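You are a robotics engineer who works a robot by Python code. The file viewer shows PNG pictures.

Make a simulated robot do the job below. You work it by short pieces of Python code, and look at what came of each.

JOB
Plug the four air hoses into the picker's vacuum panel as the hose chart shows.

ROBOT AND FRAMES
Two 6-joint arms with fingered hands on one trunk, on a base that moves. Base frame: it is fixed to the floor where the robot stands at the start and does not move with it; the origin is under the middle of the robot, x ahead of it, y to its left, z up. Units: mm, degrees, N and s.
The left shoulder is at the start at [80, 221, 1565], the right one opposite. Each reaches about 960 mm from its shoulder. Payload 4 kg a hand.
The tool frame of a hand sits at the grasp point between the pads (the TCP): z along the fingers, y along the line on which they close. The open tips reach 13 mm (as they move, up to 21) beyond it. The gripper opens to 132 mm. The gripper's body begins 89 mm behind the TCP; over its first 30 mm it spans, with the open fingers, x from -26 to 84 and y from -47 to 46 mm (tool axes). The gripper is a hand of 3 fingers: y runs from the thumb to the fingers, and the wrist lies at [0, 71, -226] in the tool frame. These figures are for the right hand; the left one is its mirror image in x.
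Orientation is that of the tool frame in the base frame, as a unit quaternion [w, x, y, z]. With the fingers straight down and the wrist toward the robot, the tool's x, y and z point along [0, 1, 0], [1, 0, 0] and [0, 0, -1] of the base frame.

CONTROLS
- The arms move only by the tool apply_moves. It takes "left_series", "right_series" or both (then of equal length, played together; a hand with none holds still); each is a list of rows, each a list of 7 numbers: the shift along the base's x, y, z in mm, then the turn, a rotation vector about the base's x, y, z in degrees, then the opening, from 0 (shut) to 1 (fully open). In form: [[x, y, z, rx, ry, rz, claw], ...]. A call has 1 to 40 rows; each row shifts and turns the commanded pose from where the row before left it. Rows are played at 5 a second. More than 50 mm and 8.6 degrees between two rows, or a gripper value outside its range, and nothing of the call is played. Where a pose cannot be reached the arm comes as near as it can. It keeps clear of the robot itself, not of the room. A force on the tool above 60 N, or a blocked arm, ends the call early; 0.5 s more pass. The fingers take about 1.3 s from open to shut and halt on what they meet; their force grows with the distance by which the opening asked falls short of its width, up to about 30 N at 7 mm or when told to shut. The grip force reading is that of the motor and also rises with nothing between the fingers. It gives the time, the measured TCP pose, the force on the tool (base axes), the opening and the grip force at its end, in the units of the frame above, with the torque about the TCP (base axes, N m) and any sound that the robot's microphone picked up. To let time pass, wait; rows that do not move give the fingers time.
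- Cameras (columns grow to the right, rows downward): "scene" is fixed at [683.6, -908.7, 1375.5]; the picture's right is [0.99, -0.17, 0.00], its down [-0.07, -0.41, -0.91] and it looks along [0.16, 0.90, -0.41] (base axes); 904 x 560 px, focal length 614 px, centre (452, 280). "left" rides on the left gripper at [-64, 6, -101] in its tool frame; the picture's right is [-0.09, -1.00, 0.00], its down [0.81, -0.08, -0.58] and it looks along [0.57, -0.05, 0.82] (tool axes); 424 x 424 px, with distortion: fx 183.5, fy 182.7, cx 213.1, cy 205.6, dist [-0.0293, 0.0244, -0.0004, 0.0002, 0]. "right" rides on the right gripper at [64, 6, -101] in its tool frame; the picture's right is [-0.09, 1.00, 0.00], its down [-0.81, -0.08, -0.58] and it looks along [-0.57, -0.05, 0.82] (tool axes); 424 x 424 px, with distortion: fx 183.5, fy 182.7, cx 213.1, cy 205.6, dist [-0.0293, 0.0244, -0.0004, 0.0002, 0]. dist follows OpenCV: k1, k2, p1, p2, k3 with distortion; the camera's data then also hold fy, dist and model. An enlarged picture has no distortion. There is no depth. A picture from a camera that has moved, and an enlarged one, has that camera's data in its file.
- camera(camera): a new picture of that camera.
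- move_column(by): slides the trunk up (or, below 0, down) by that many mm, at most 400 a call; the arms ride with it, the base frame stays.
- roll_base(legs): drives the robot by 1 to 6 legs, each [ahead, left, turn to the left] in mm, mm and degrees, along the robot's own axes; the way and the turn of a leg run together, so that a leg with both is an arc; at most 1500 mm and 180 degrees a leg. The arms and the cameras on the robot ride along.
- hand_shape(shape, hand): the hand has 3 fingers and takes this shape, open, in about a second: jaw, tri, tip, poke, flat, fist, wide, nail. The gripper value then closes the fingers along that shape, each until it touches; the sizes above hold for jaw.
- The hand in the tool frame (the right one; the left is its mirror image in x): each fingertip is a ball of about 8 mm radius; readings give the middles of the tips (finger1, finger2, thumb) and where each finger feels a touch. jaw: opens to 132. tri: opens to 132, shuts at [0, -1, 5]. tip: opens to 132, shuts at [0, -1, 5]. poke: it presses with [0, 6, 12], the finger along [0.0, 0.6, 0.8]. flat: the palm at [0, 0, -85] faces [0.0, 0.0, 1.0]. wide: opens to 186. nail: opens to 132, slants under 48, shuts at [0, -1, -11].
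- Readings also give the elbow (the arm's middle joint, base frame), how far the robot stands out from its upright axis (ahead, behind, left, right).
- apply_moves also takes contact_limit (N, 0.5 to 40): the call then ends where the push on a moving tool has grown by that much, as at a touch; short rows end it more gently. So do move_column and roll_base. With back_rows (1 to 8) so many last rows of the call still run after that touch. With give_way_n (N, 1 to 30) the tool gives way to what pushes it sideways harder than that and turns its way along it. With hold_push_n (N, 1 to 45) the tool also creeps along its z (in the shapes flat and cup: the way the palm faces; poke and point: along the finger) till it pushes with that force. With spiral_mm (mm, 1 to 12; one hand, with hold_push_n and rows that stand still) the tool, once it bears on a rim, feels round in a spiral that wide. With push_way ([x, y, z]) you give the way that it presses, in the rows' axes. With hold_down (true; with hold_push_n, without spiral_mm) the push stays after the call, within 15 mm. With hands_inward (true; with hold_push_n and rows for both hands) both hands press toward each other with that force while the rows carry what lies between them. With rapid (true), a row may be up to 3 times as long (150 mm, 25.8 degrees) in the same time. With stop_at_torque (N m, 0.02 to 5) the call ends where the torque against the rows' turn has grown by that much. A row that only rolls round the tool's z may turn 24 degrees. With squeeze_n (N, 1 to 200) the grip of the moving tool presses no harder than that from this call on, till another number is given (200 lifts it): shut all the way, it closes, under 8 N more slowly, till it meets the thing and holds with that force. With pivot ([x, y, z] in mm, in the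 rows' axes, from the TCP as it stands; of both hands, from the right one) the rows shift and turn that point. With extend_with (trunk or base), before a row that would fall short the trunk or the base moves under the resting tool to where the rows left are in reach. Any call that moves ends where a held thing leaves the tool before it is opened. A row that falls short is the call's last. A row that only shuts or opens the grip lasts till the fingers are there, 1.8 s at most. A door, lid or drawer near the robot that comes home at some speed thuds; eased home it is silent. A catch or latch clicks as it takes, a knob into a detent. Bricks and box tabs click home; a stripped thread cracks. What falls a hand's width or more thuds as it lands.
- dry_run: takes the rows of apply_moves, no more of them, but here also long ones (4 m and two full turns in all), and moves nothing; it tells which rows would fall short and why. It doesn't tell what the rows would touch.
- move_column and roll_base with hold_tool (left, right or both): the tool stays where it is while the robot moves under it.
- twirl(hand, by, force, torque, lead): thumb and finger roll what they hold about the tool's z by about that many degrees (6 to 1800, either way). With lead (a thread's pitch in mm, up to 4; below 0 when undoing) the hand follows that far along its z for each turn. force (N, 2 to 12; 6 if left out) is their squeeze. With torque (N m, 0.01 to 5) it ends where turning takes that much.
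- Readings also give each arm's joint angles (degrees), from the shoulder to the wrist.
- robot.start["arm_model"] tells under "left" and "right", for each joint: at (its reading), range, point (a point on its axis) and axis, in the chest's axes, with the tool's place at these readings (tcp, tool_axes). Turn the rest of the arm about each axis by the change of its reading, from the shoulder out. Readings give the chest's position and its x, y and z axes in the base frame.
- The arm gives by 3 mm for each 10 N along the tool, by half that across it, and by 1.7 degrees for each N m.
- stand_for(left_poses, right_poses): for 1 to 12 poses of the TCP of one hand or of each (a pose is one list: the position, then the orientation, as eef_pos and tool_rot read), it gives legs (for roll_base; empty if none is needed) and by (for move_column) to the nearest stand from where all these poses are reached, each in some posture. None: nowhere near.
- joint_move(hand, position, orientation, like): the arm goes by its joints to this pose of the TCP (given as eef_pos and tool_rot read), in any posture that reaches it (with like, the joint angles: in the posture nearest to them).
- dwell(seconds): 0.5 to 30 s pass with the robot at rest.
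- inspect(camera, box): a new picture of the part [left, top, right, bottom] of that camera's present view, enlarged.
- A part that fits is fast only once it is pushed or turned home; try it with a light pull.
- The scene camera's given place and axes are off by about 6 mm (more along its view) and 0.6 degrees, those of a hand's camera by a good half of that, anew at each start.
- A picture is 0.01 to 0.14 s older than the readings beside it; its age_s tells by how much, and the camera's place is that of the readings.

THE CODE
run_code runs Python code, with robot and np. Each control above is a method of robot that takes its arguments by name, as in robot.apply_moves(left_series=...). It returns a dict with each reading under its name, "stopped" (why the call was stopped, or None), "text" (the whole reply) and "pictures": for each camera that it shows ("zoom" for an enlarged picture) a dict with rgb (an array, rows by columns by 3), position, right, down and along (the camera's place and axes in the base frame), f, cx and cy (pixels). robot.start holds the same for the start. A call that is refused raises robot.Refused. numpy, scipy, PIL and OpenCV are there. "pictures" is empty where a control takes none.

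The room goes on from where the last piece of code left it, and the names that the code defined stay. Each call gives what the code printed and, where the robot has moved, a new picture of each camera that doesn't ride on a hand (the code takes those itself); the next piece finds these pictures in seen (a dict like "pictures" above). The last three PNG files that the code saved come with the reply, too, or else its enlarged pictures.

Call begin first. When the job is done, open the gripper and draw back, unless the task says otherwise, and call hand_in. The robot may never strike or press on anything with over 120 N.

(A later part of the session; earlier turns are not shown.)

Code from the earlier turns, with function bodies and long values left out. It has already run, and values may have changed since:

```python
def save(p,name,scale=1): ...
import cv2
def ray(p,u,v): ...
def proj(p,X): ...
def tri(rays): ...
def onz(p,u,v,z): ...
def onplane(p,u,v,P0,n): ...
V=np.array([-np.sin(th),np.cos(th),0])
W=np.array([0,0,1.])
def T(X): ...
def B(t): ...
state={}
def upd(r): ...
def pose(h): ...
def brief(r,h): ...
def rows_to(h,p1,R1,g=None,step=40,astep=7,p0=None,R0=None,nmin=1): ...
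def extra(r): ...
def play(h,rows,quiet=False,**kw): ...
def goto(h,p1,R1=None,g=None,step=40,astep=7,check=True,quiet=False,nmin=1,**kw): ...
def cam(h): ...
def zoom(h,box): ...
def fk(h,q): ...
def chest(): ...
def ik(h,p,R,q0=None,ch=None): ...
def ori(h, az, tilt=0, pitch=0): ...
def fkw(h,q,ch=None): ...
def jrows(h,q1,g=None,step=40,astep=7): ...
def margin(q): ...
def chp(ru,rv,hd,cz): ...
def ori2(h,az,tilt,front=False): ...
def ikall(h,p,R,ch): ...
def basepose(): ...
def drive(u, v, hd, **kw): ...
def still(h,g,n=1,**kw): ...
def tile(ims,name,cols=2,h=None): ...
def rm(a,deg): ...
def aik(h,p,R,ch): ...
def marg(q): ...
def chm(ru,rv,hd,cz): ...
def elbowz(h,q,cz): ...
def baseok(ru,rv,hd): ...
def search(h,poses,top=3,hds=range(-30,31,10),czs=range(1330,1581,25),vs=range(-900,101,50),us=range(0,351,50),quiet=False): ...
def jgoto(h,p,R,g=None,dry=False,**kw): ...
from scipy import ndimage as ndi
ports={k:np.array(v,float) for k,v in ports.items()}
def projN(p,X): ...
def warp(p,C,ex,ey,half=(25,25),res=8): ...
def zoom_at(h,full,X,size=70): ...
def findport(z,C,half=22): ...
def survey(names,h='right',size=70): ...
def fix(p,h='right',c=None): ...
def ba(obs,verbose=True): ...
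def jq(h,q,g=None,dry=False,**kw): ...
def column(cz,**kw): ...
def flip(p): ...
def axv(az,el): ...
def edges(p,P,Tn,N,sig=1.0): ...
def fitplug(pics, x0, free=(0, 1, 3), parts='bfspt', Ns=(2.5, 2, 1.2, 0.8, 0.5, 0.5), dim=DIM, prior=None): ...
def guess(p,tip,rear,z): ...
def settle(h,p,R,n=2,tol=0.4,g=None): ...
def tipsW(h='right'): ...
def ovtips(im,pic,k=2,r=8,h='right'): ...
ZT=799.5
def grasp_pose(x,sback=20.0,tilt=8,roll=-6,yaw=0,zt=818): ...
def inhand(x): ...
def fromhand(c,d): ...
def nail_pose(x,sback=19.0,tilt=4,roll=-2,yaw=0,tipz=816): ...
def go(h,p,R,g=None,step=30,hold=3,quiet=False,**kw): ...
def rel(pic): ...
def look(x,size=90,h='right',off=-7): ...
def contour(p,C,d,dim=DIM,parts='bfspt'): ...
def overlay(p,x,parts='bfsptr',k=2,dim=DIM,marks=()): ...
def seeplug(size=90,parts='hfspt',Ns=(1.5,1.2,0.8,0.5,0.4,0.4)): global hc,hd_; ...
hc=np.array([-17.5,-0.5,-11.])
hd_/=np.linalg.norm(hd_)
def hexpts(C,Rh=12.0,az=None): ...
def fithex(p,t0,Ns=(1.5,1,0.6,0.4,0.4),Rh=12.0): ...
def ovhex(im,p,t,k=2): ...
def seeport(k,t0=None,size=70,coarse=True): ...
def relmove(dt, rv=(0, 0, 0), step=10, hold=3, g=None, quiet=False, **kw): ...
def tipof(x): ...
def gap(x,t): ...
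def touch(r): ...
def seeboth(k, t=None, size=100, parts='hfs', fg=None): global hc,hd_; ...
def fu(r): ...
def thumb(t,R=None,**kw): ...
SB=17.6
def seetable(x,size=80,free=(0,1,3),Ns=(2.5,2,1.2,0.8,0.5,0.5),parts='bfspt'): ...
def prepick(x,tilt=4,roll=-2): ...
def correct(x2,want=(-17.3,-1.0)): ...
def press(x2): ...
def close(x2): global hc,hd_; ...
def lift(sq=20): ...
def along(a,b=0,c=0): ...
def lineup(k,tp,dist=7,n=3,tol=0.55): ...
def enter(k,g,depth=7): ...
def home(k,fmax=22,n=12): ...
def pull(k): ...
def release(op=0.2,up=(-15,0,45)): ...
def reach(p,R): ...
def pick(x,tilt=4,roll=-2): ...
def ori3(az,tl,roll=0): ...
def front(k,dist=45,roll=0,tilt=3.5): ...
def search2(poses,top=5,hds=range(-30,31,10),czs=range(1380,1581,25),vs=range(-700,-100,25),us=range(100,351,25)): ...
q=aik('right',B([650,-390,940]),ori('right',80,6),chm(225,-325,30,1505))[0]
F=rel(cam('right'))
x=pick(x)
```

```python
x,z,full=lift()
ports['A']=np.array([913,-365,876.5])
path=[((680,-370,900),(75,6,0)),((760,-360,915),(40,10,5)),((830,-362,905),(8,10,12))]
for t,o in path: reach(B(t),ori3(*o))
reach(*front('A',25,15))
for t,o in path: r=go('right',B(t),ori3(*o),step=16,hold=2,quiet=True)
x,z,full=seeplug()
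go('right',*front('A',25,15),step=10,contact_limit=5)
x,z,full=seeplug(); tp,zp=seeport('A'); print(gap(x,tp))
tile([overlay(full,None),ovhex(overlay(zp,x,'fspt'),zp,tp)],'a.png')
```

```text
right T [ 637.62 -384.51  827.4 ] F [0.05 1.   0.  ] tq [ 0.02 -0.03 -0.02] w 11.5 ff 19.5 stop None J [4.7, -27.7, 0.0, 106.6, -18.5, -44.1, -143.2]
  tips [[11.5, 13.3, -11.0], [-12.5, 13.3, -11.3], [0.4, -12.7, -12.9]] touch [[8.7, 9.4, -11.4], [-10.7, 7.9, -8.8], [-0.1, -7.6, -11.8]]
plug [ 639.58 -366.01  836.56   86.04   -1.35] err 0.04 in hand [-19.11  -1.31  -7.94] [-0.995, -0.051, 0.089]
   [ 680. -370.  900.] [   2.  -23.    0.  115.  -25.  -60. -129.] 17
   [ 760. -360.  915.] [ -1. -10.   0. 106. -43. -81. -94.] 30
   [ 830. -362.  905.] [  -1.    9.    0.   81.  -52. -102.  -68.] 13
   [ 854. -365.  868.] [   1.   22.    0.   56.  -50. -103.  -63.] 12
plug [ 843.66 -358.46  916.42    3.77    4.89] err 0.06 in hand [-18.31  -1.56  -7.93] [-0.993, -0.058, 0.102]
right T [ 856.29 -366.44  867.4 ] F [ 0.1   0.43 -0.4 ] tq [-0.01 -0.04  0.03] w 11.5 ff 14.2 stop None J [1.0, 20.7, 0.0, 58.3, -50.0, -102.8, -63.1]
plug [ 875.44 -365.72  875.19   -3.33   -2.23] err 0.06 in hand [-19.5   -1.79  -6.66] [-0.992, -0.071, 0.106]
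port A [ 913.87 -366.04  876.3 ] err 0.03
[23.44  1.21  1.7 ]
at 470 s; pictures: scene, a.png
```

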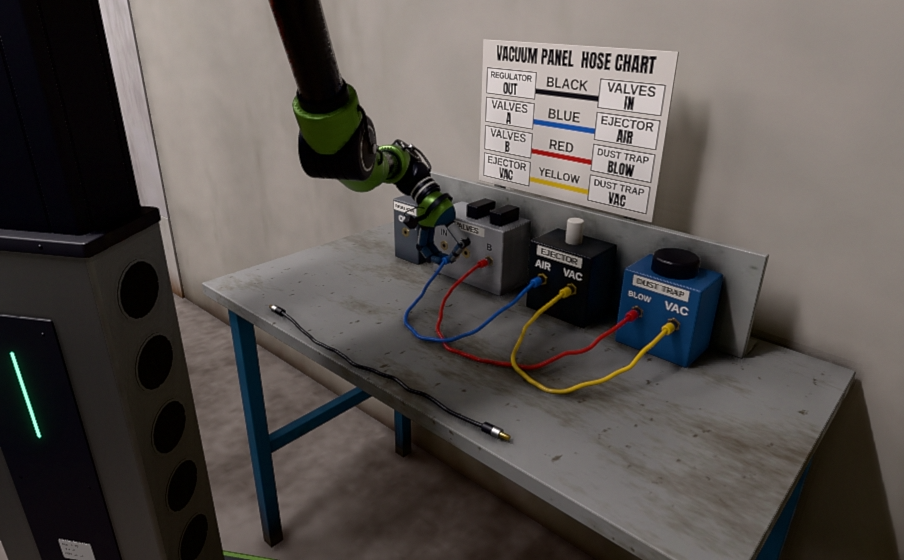

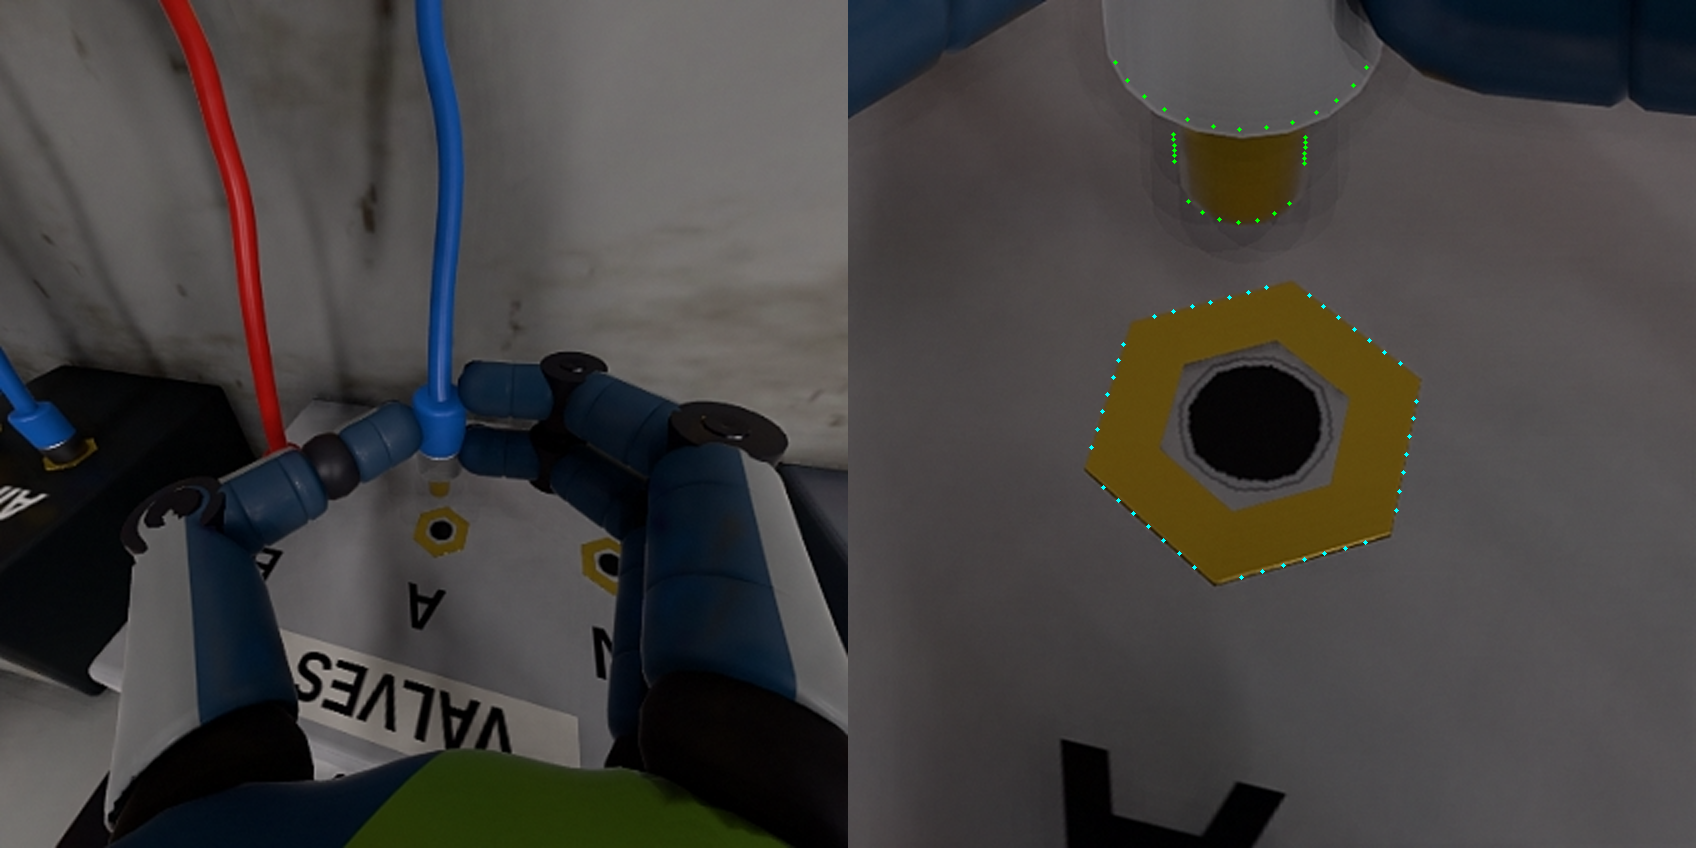

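```python
relmove([0,0,0],rv=(0,-1.8,1.5),quiet=True); touch(state)
x,z,full=seeplug(); im0=overlay(z,x,'hfsptr'); tp,zp=seeport('A')
tp,im1,g=lineup('A',tp,n=2)
tile([im0,im1],'a.png')
```

```text
tips [[11.5, 13.3, -11.0], [-12.5, 13.3, -11.3], [0.4, -12.7, -12.9]] touch [[8.6, 8.4, -10.4], [-10.9, 7.5, -8.6], [0.1, -7.6, -11.3]]
plug [ 874.99 -363.99  876.63   -1.76   -0.89] err 0.07 in hand [-19.47  -1.8   -6.6 ] [-0.991, -0.07, 0.11]
port A [ 914.69 -365.18  877.03] err 0.02
port A [ 915.18 -365.02  876.52] err 0.01
  gap [6.93 0.89 0.42]
port A [ 914.49 -364.99  876.36] err 0.02
  gap [ 6.31 -0.2  -0.21]
at 473 s; pictures: scene, a.png
```

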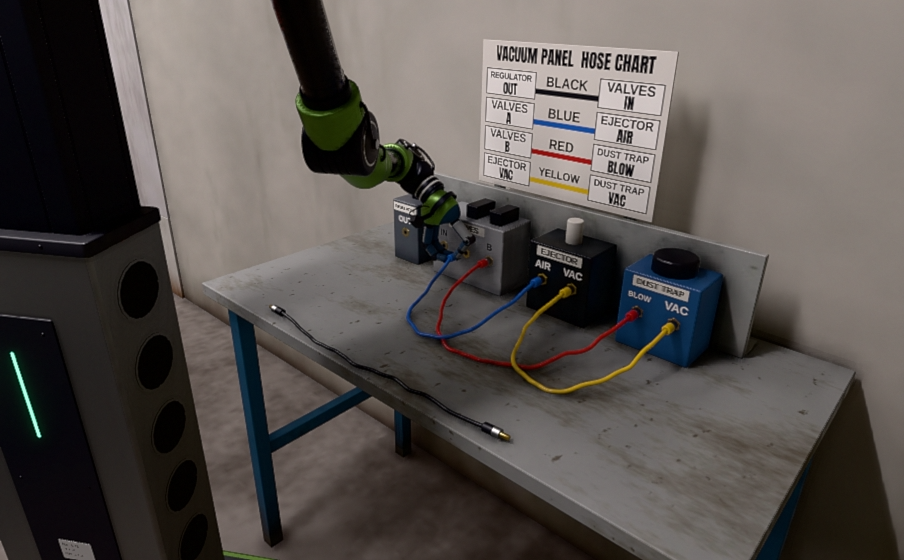

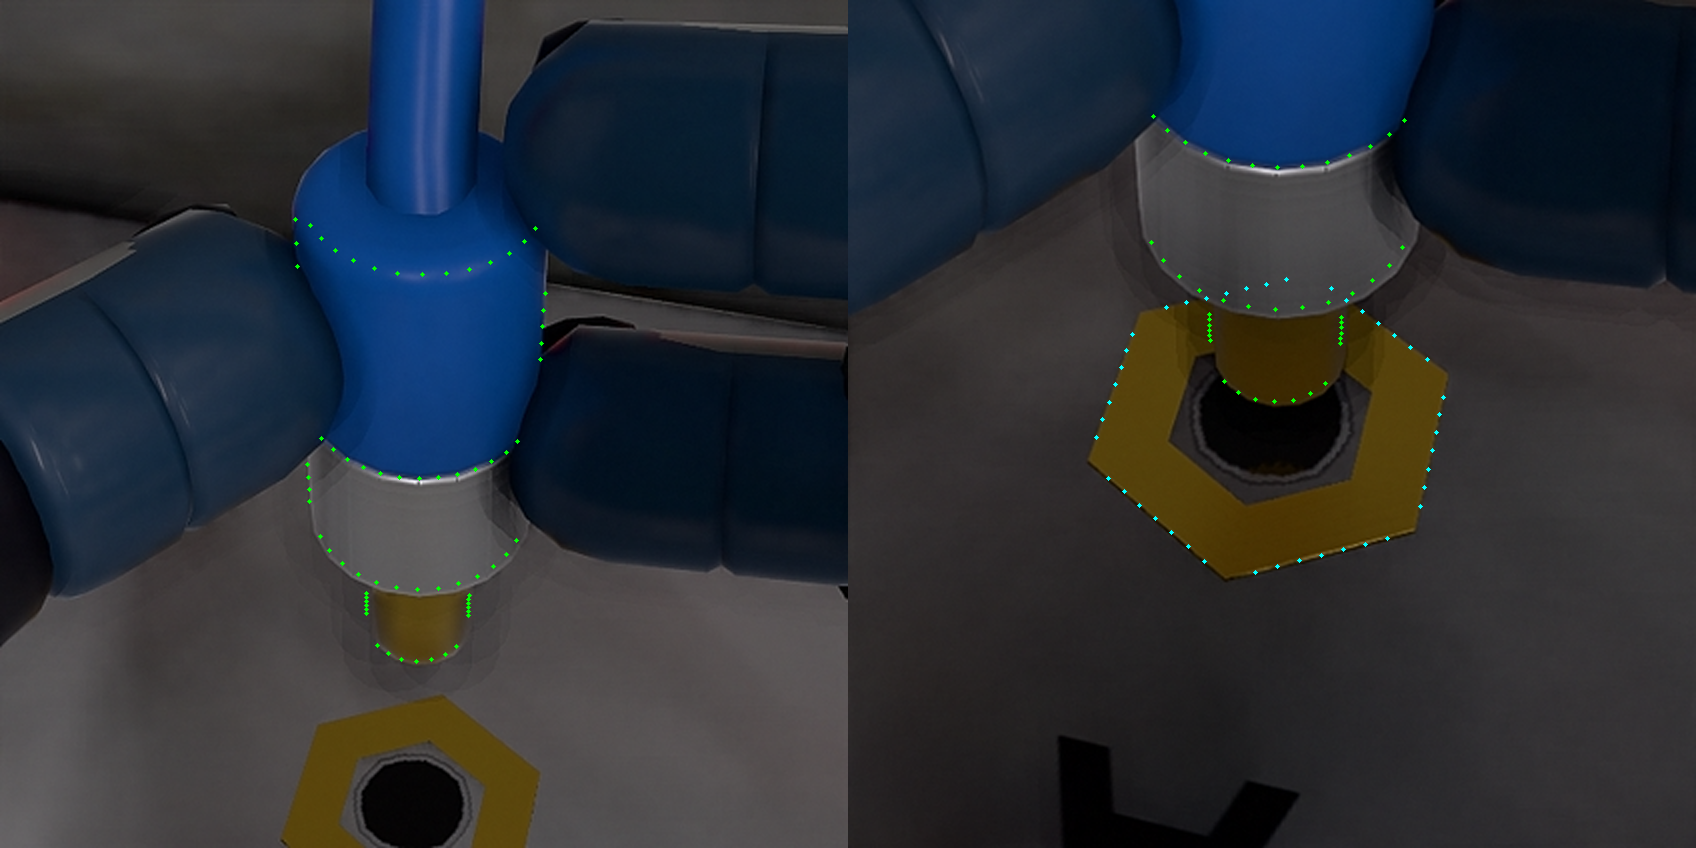

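```python
relmove(along(0,-0.3,-0.6),quiet=True)
im2=enter('A',g)
tile([im2],'a.png',cols=1)
```

```text
right T [ 882.32 -364.66  868.4 ] F [-1.78  0.06 -0.3 ] tq [ 0.01 -0.03  0.01] w 10.6 ff 20.2 stop stopped in row 13 (right hand): the force on the tool changed by as much as was asked; the commanded pose now lies on the row's line, as far along as the tool got J [1.8, 24.0, 0.0, 53.3, -51.1, -99.4, -62.2]
  ! stopped in row 13 (right hand): the force on the tool changed by as much as was asked; the commanded pose now lies on the row's line, as far along as the tool got
right T [ 882.32 -364.66  868.7 ] F [-0.31 -0.52 -0.2 ] tq [-0.01  0.01  0.02] w 10.6 ff 14.7 stop None J [1.8, 24.0, 0.0, 53.3, -51.1, -99.4, -62.2]
  tips [[11.5, 13.3, -11.0], [-11.8, 13.4, -11.2], [0.4, -12.7, -12.9]] touch [[10.1, 8.9, -9.7], [-11.6, 6.4, -8.8], [-0.1, -7.6, -10.1]]
  plug az/el [-1.4   1.95] in hand [-19.25  -1.78  -7.37] face gap 11.4 err 0.03
at 477 s; pictures: scene, a.png
```

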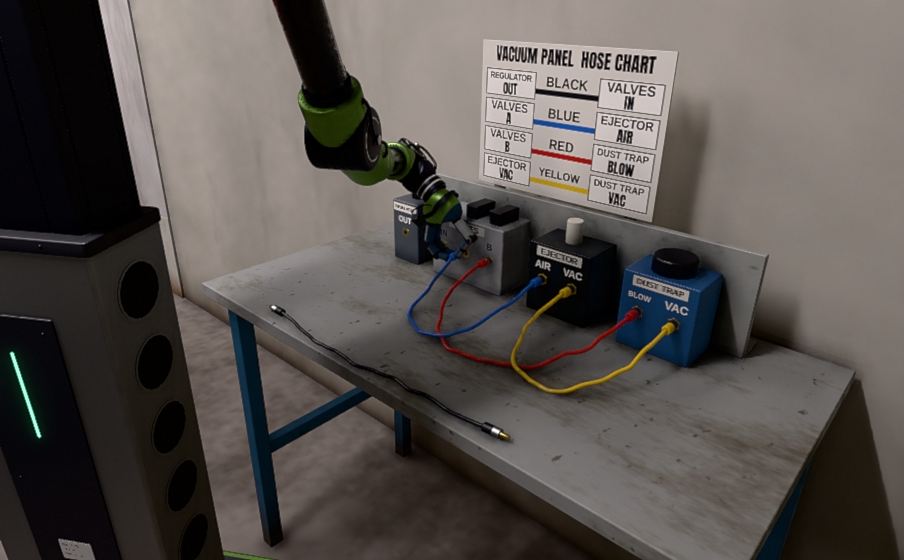

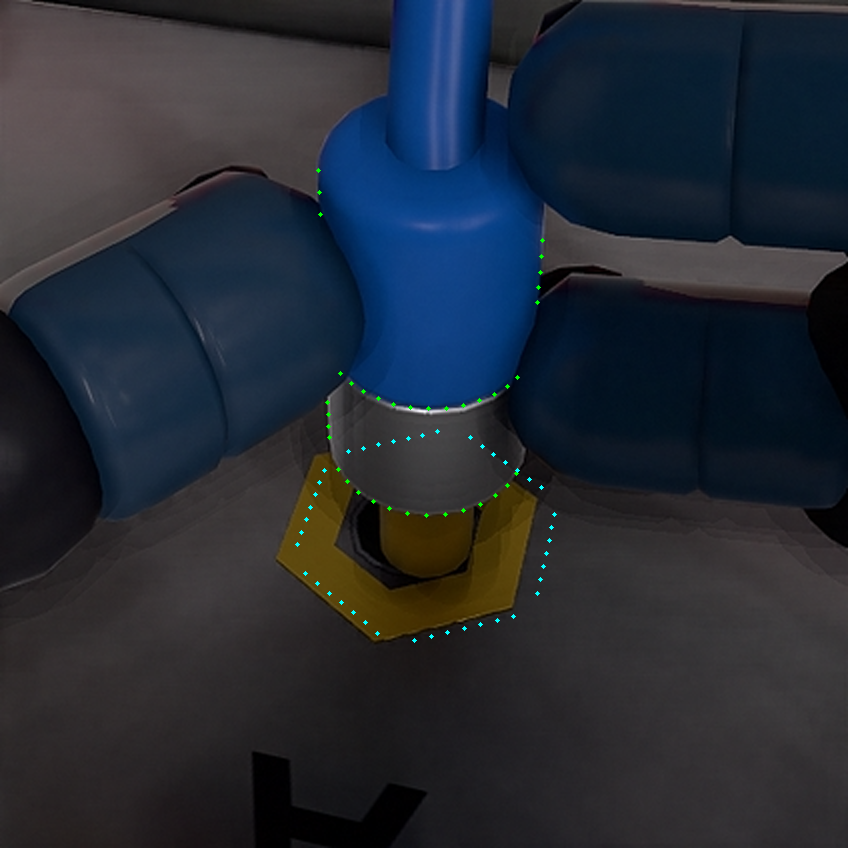

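```python
relmove(along(-3),quiet=True)
x,z,full=seeplug(parts='hfs'); tp,zp=seeport('A',tp); print(gap(x,tp)); im0=ovhex(overlay(zp,x,'fspt'),zp,tp)
tile([im0],'a.png',cols=1)
```

```text
plug [ 897.47 -362.58  877.48   -1.47    1.91] err 0.03 in hand [-19.33  -1.8   -7.4 ] [-0.995, -0.078, 0.061]
port A [ 922.62 -381.01  857.53] err 0.01
[ 10.66 -17.76 -20.45]
at 478 s; pictures: scene, a.png
```

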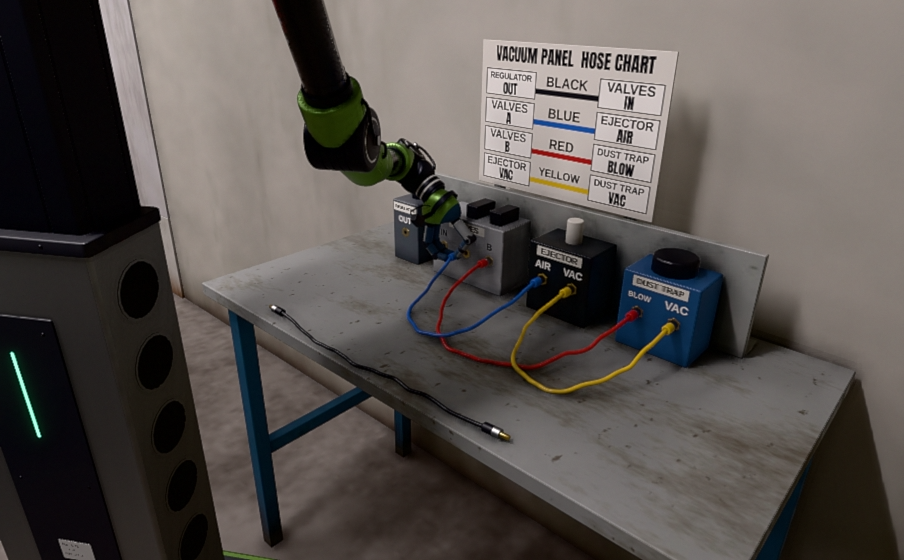

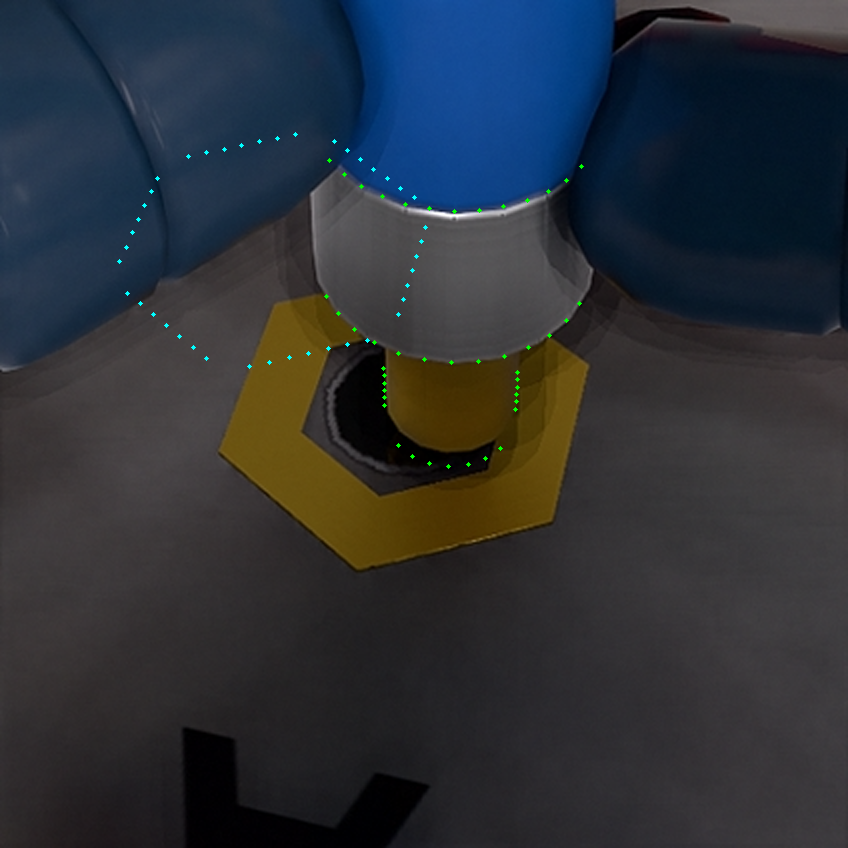

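```python
def seeport2(k,t0,size=70,rng=6):
    full=rel(cam('right')); z=rel(zoom_at('right',full,B(t0),size))
    im=cv2.GaussianBlur(np.asarray(z['rgb']).astype(np.float32),(0,0),1); yel=np.clip((im[...,0]+im[...,1])/2-im[...,2],0,None)/(im.sum(2)+20)
    Pi=hexpts(np.zeros(3),11.2)[0];Po=hexpts(np.zeros(3),12.8)[0]; best=(-9,None)
    for a in np.arange(-rng,rng+.1,.4):
        for b in np.arange(-rng,rng+.1,.4):
            C=B(t0)+a*V+b*W; qi=projN(z,C+Pi);qo=projN(z,C+Po)
            s=np.clip(ndi.map_coordinates(yel,[qi[:,1],qi[:,0]],order=1)-ndi.map_coordinates(yel,[qo[:,1],qo[:,0]],order=1),-.3,.3).mean()
            if s>best[0]: best=(s,T(C))
    t,e=fithex(z,best[1],Ns=(1,.6,.4,.4)); print('port',k,t,'err %.2f'%e,'score %.2f'%best[0]); return t,z
x,z,full=seeplug(); tp,zp=seeport2('A',np.array([914.5,-365,876.4])); g=gap(x,tp); print(g)
for i in range(4):
    if abs(g[1])<0.5 and abs(g[2]+0.3)<0.6: break
    relmove(along(max(-2,min(2,g[0]-3)),g[1]*.9,(g[2]+0.3-0.6)*.9),quiet=True)
    x=fromhand(hc,hd_); tp,zp=seeport2('A',tp); g=gap(x,tp); print(g)
tile([overlay(z,None),ovhex(overlay(zp,x,'fspt'),zp,tp)],'a.png')
```

```text
plug [ 896.97 -362.6   877.26   -1.83   -0.29] err 0.04 in hand [-18.81  -1.74  -7.23] [-0.992, -0.074, 0.1]
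port A [ 913.4  -366.03  876.54] err 0.02 score 0.23
[ 1.52 -2.91 -0.65]
port A [ 914.07 -365.16  876.35] err 0.02 score 0.24
[ 3.    0.58 -0.3 ]
port A [ 914.18 -365.14  876.35] err 0.03 score 0.25
[ 3.71 -0.41  0.54]
port A [ 914.24 -365.15  876.28] err 0.03 score 0.25
[ 3.68 -0.36  0.47]
port A [ 913.79 -364.47  875.83] err 0.02 score 0.24
[2.94 0.28 0.21]
at 482 s; pictures: scene, a.png
```

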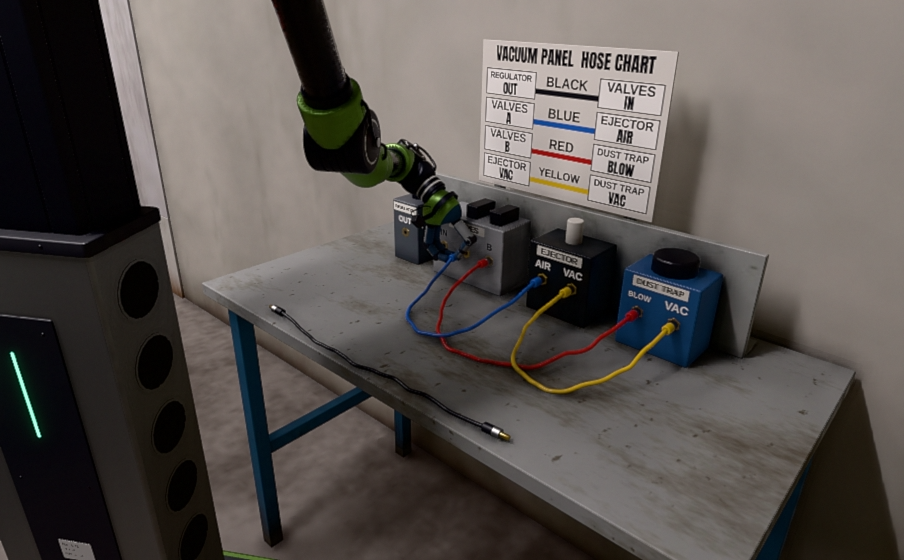

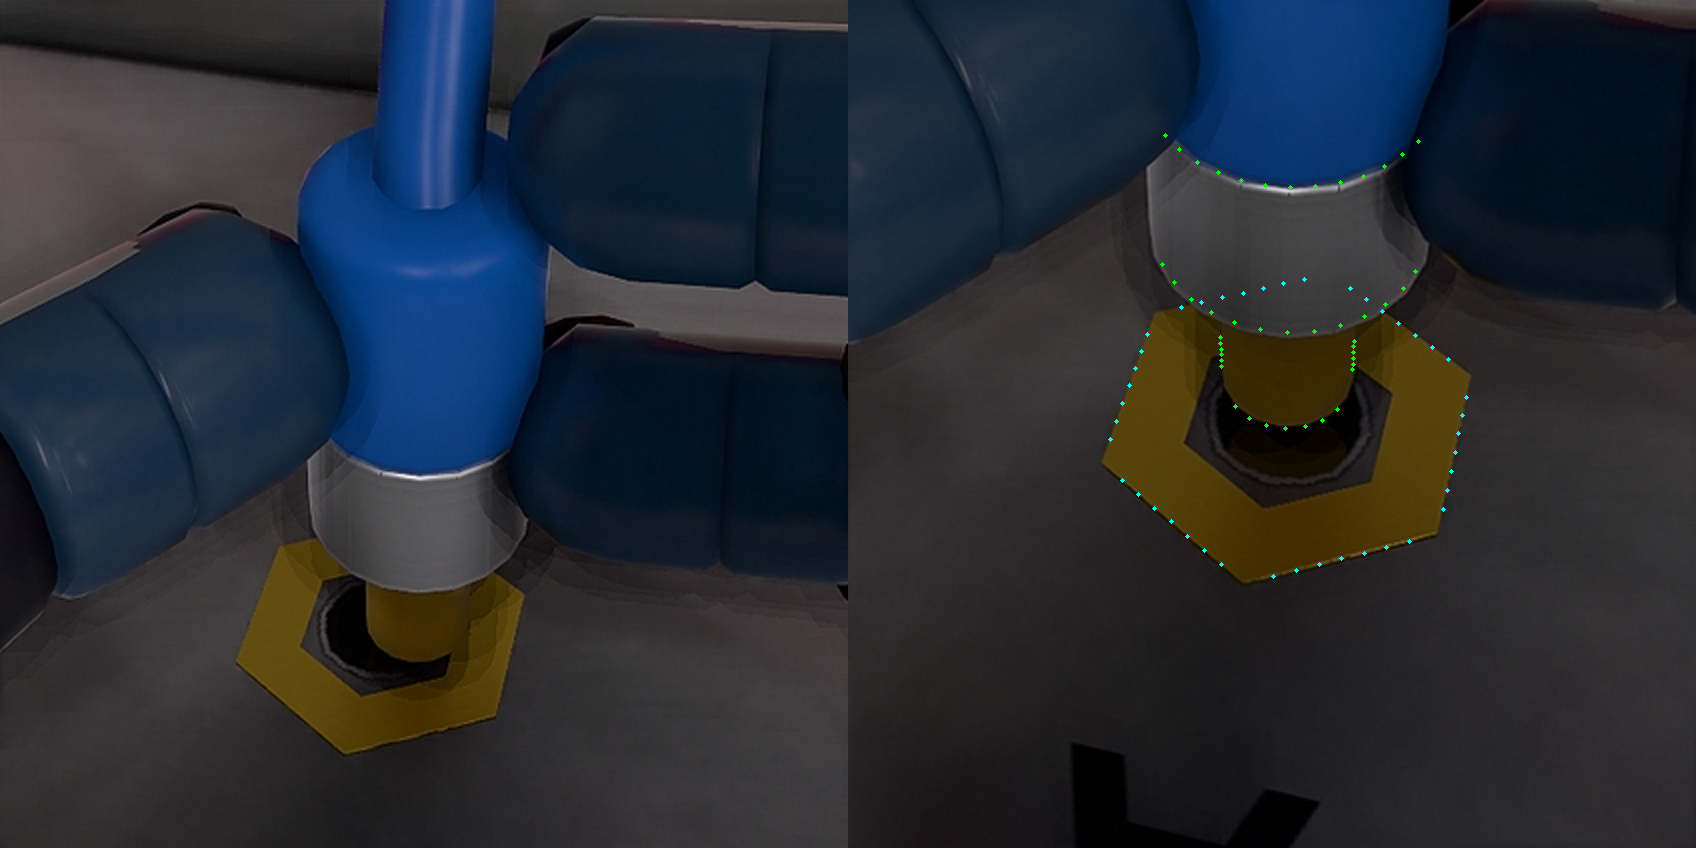

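```python
im2=enter('A',g)
tile([im2],'a.png',cols=1)
```

```text
right T [ 887.21 -366.93  867.  ] F [-3.19  0.72 -1.  ] tq [ 0.   -0.01  0.05] w 10.9 ff 20.1 stop stopped in row 10 (right hand): the force on the tool changed by as much as was asked; the commanded pose now lies on the row's line, as far along as the tool got J [2.3, 24.8, 0.0, 51.7, -51.2, -98.4, -62.0]
  ! stopped in row 10 (right hand): the force on the tool changed by as much as was asked; the commanded pose now lies on the row's line, as far along as the tool got
right T [ 887.21 -366.93  867.1 ] F [-2.8   0.39 -0.1 ] tq [-0.01 -0.06  0.02] w 10.9 ff 20.7 stop None J [2.3, 24.8, 0.0, 51.7, -51.2, -98.4, -62.0]
  tips [[11.5, 13.3, -11.0], [-12.1, 13.1, -10.7], [0.4, -12.7, -12.9]] touch [[8.1, 9.0, -11.2], [-11.2, 7.0, -8.9], [-0.4, -7.0, -10.6]]
  plug az/el [-0.63  1.37] in hand [-19.12  -1.52  -7.58] face gap 9.0 err 0.03
at 485 s; pictures: scene, a.png
```

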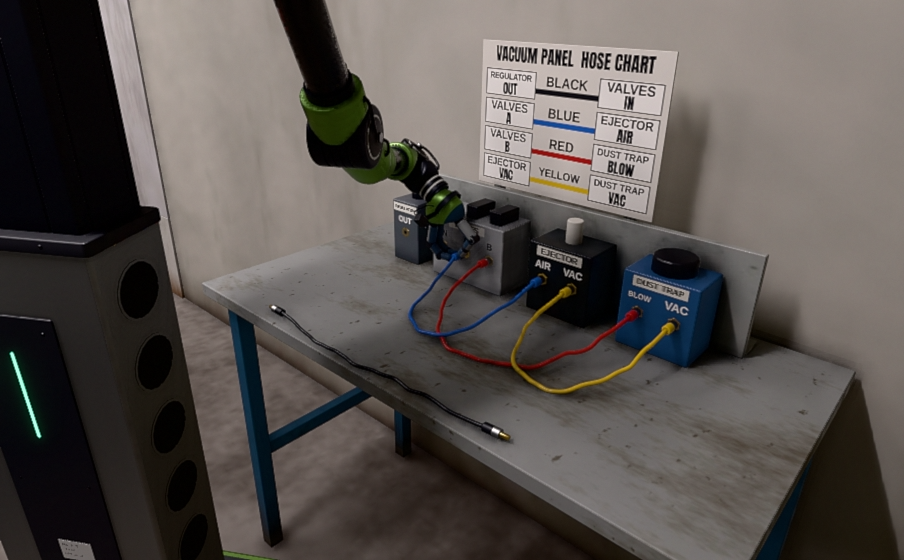

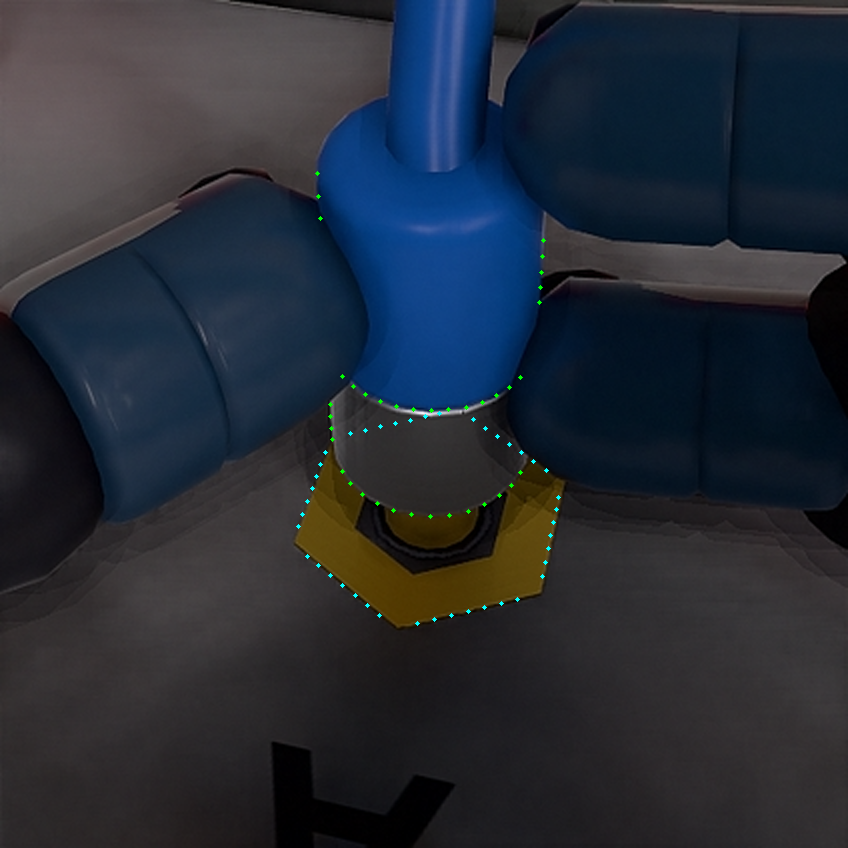

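```python
snap,im1=home('A'); print(snap)
im2=pull('A') if snap else im1
tile([im1,im2],'a.png')
if snap:
    release(0.19,up=(-15,12,40)); relmove([-50,0,20],rv=(0,-8,8),step=20,hold=2)
```

```text
F [-3.68 -0.18  0.5 ] 19.7  F [-2.31 -0.41 -0.3 ] 19.8  F [-3.49  0.97 -0.1 ] 19.9  F [-6.66  0.62  1.2 ] 19.8  F [-9.28  1.39  0.9 ] 19.8  F [-12.02   0.3    2.4 ] 20.2  ! heard: snap
  F [-9.04  1.05  0.6 ] 20.0
right T [ 897.1  -368.05  867.1 ] F [-10.29   2.37   0.1 ] tq [-0.01 -0.11  0.07] w 11.3 ff 20.3 stop None J [2.9, 27.1, 0.0, 47.9, -51.2, -97.1, -61.2]
  plug az/el [-0.01  1.36] in hand [-18.56  -1.38  -7.87] face gap 0.2 err 0.03
True
-9.3 -8.3 -5.7 -3.5 -2.7 1.0 5.4 
  plug az/el [-0.57  1.77] in hand [-19.71  -1.54  -7.2 ] face gap -0.1 err 0.03
right T [ 894.22 -367.6   867.5 ] F [-0.27  0.62 -0.8 ] tq [-0.02  0.03 -0.03] w 24.9 ff 0.1 stop None J [2.8, 26.2, 0.0, 49.6, -51.2, -97.7, -61.7]
  tips [[12.2, 20.4, -11.1], [-12.1, 20.0, -10.4], [0.0, -20.3, -12.0]] touch None
right T [ 873.46 -355.    906.5 ] F [ 0.11 -0.49  0.  ] tq [-0.01 -0.01  0.02] w 24.9 ff 0.0 stop None J [0.5, 21.2, 0.0, 64.1, -52.1, -105.4, -67.8]
right T [ 826.15 -357.08  925.9 ] F [-0.87  0.21  0.1 ] tq [-0.01 -0.01  0.01] w 24.9 ff 0.0 stop None J [-4.6, 6.9, 0.0, 86.0, -56.9, -103.5, -70.3]
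at 508 s; pictures: scene, a.png
```

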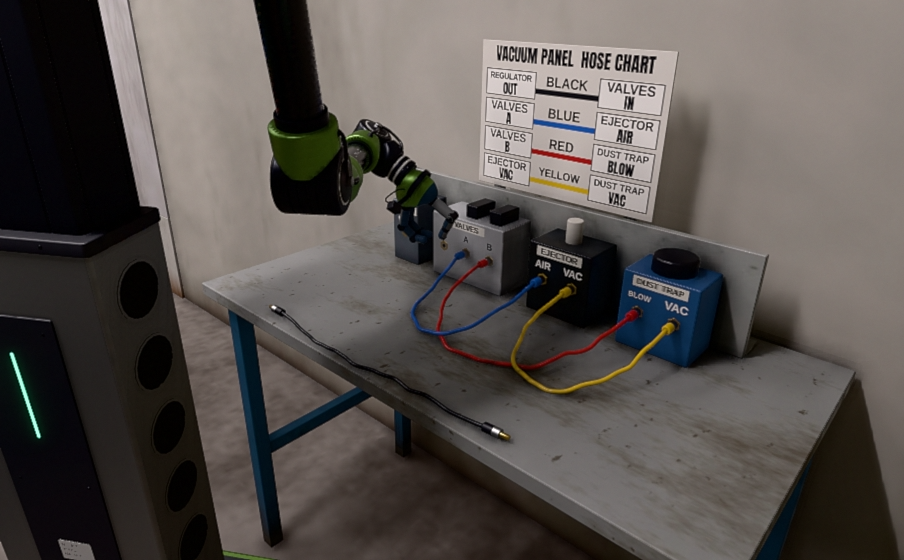

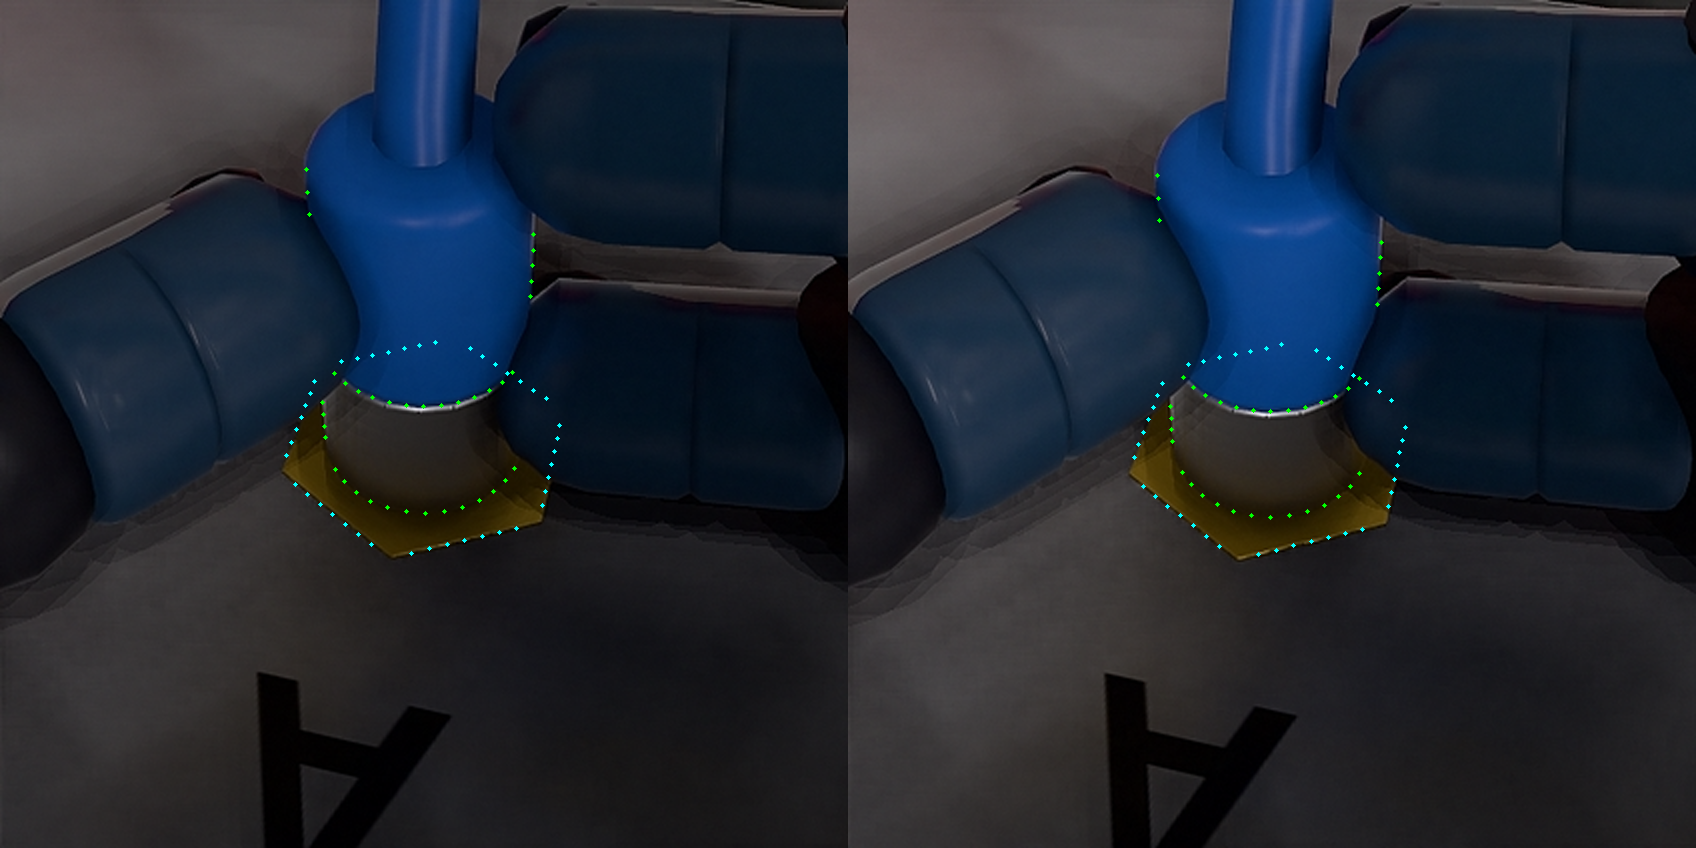

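```python
q=aik('right',B([590,-200,930]),ori('right',70,8),chm(125,-160,30,1400))[0]; print(q)
relmove([-70,0,30],step=25,hold=2,quiet=True)
jq('right',q)
drive(125,-160,30); column(1400); brief(state,'right')
F=rel(cam('right')); tile([overlay(F,None)],'a.png',cols=1)
```

```text
[   3.06  -19.72    0.    136.1   -23.57  -82.98 -134.39]
path [[756, -356, 956], [741, -357, 957], [726, -358, 966], [712, -360, 980], [700, -364, 1000], [691, -368, 1024], [687, -370, 1038]]
right T [ 685.27 -370.97 1039.6 ] F [-0.14  0.77 -0.6 ] tq [ 0.03 -0.01  0.02] w 25.0 ff 0.1 stop None J [2.9, -20.1, 0.0, 137.1, -23.6, -83.7, -134.4]
base [ 130.1 -160.9   29.4] None []
chest [198.9, -41.9, 1403.4] None []
right T [ 586.24 -206.94  935.1 ] F [-0.06  0.7   0.5 ] tq [-0.04 -0.02  0.01] w 25.0 ff 0.0 stop None J [2.9, -20.2, 0.0, 137.0, -23.6, -83.5, -134.2]
at 515 s; pictures: scene, a.png
```

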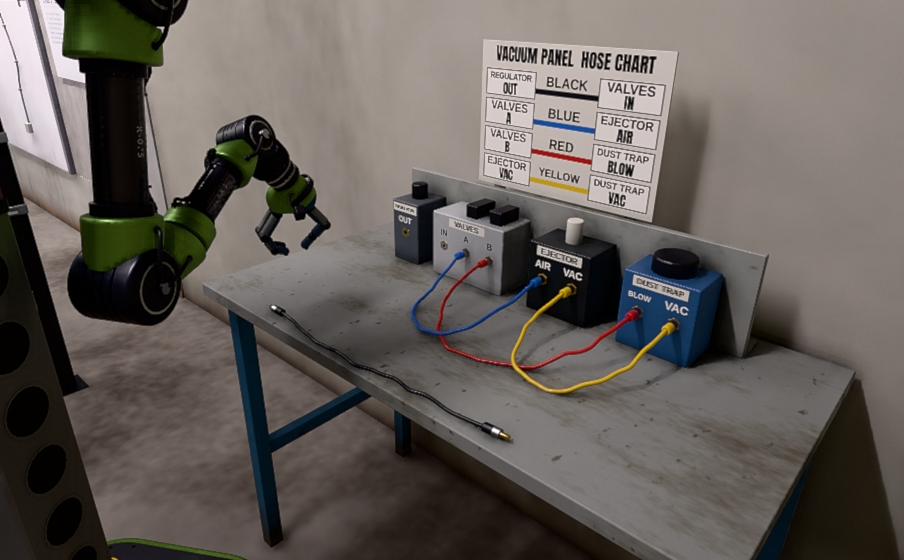

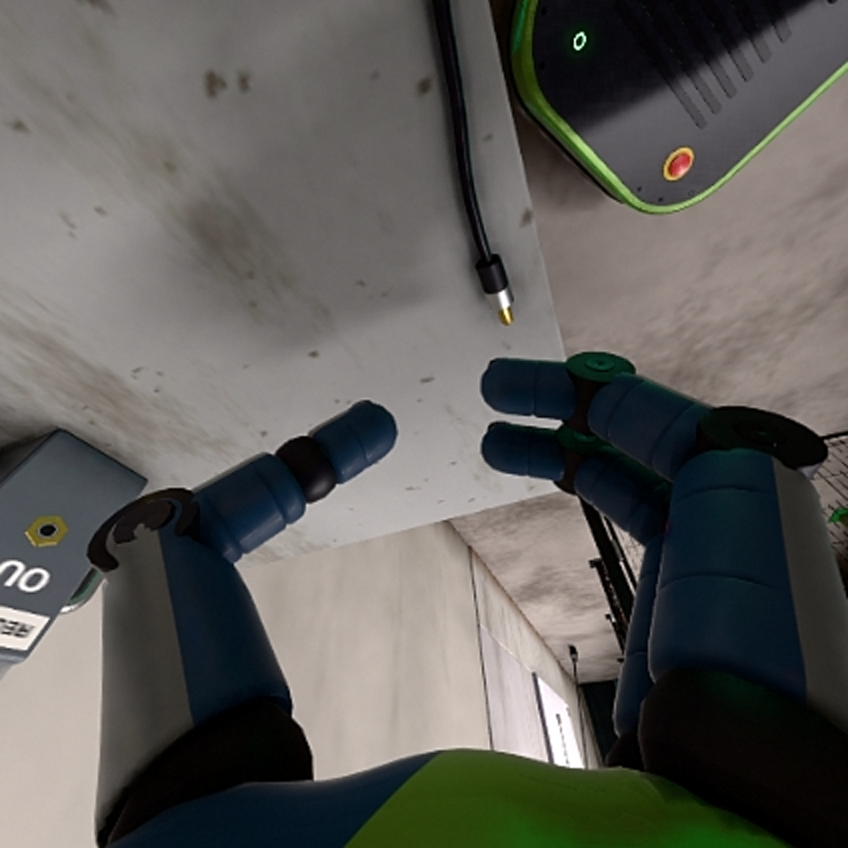

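```python
def pick(x,tilt=4,roll=-2):
    x,x2,z=prepick(x,tilt,roll)
    for i in range(4):
        correct(x2,want=(-16.7,-1.0)); x2,z=press(x2); im1=ovtips(overlay(z,x2),z); c=inhand(x2)[0]
        if -17.5<c[0]<-16.2 and abs(c[1]+1)<3: break
        relmove([0,0,3.5],hold=2,g=0.21,quiet=True); x2,z=seetable(x2,100,free=(0,1,2,3),Ns=(2.5,2,1,.6,.4,.4))
    else: tile([im1],'a.png',cols=1); raise RuntimeError('not placed')
    x,z=close(x2); tile([im1,overlay(z,x,'hfsptr')],'a.png'); return x
x=guess(F,(509/2,324/2),(487/2,258/2),ZT+8); x,z=seetable(x,60)
for tz in (810,880): reach(*nail_pose(x,SB,4,-2,0,tz))
go('right',*nail_pose(x,SB,4,-2,0,880),quiet=True)
x=pick(x)
```

```text
table plug [ 556.11 -161.36  807.5    88.69    0.  ] err 0.05
   [ 555. -178.  799.] [  -3.  -24.    0.  117.  -20.  -60. -140.] 16
   [ 555. -178.  869.] [  -3.  -23.    0.  128.  -18.  -71. -144.] 17
  table plug [ 556.26 -162.34  807.5    88.78    0.  ] err 0.05
right T [ 555.57 -180.16  805.2 ] F [ 0.69  0.98 -0.1 ] tq [-0.02  0.04  0.01] w 27.1 ff 0.2 stop None J [-3.2, -24.5, 0.0, 118.4, -20.1, -60.8, -140.1]
  table plug [ 555.94 -161.93  807.5    88.93    0.  ] err 0.05
  table plug [ 555.92 -163.27  808.7    88.82    0.  ] err 0.05
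  in hand (array([-18.36,   0.03,  -1.03]), array([-1.  , -0.  ,  0.07])) (array([-17.1 ,   0.06,  -2.32]), array([-1.  , -0.  ,  0.07]))
  correct [-1.06  0.42  0.  ]
right T [ 555.2 -179.2  798.9] F [-0.97 -0.23  5.1 ] tq [-0.03 -0.11 -0.02] w 27.7 ff 0.0 stop None J [-3.6, -24.7, 0.0, 117.5, -20.7, -59.8, -139.2]
  tips [[12.2, 22.2, -10.5], [-12.4, 22.1, -10.4], [0.2, -22.9, -12.2]] touch [None, None, [5.6, -21.8, -2.3]]
  table plug [ 557.3  -162.54  808.09   88.9     0.  ] err 0.04
  in hand (array([-17.25,  -1.56,  -8.15]), array([-1.  , -0.  ,  0.06]))
right T [ 554.18 -178.09  798.4 ] F [ 0.06 -0.7   1.4 ] tq [-0.03  0.01  0.03] w 13.0 ff 12.1 stop None J [-3.5, -24.7, 0.0, 117.4, -20.6, -59.7, -139.3]
  tips [[12.4, 14.5, -11.1], [-11.6, 14.1, -11.4], [-0.7, -15.0, -13.8]] touch [[12.1, 8.1, -11.0], [-11.9, 8.1, -10.8], [-0.5, -7.8, -12.0]]
plug [ 555.26 -162.4   809.39   89.11    0.19] err 0.03 in hand [-16.42  -0.44  -9.91] [-0.998, 0.002, 0.065]
at 527 s; pictures: scene, a.png
```

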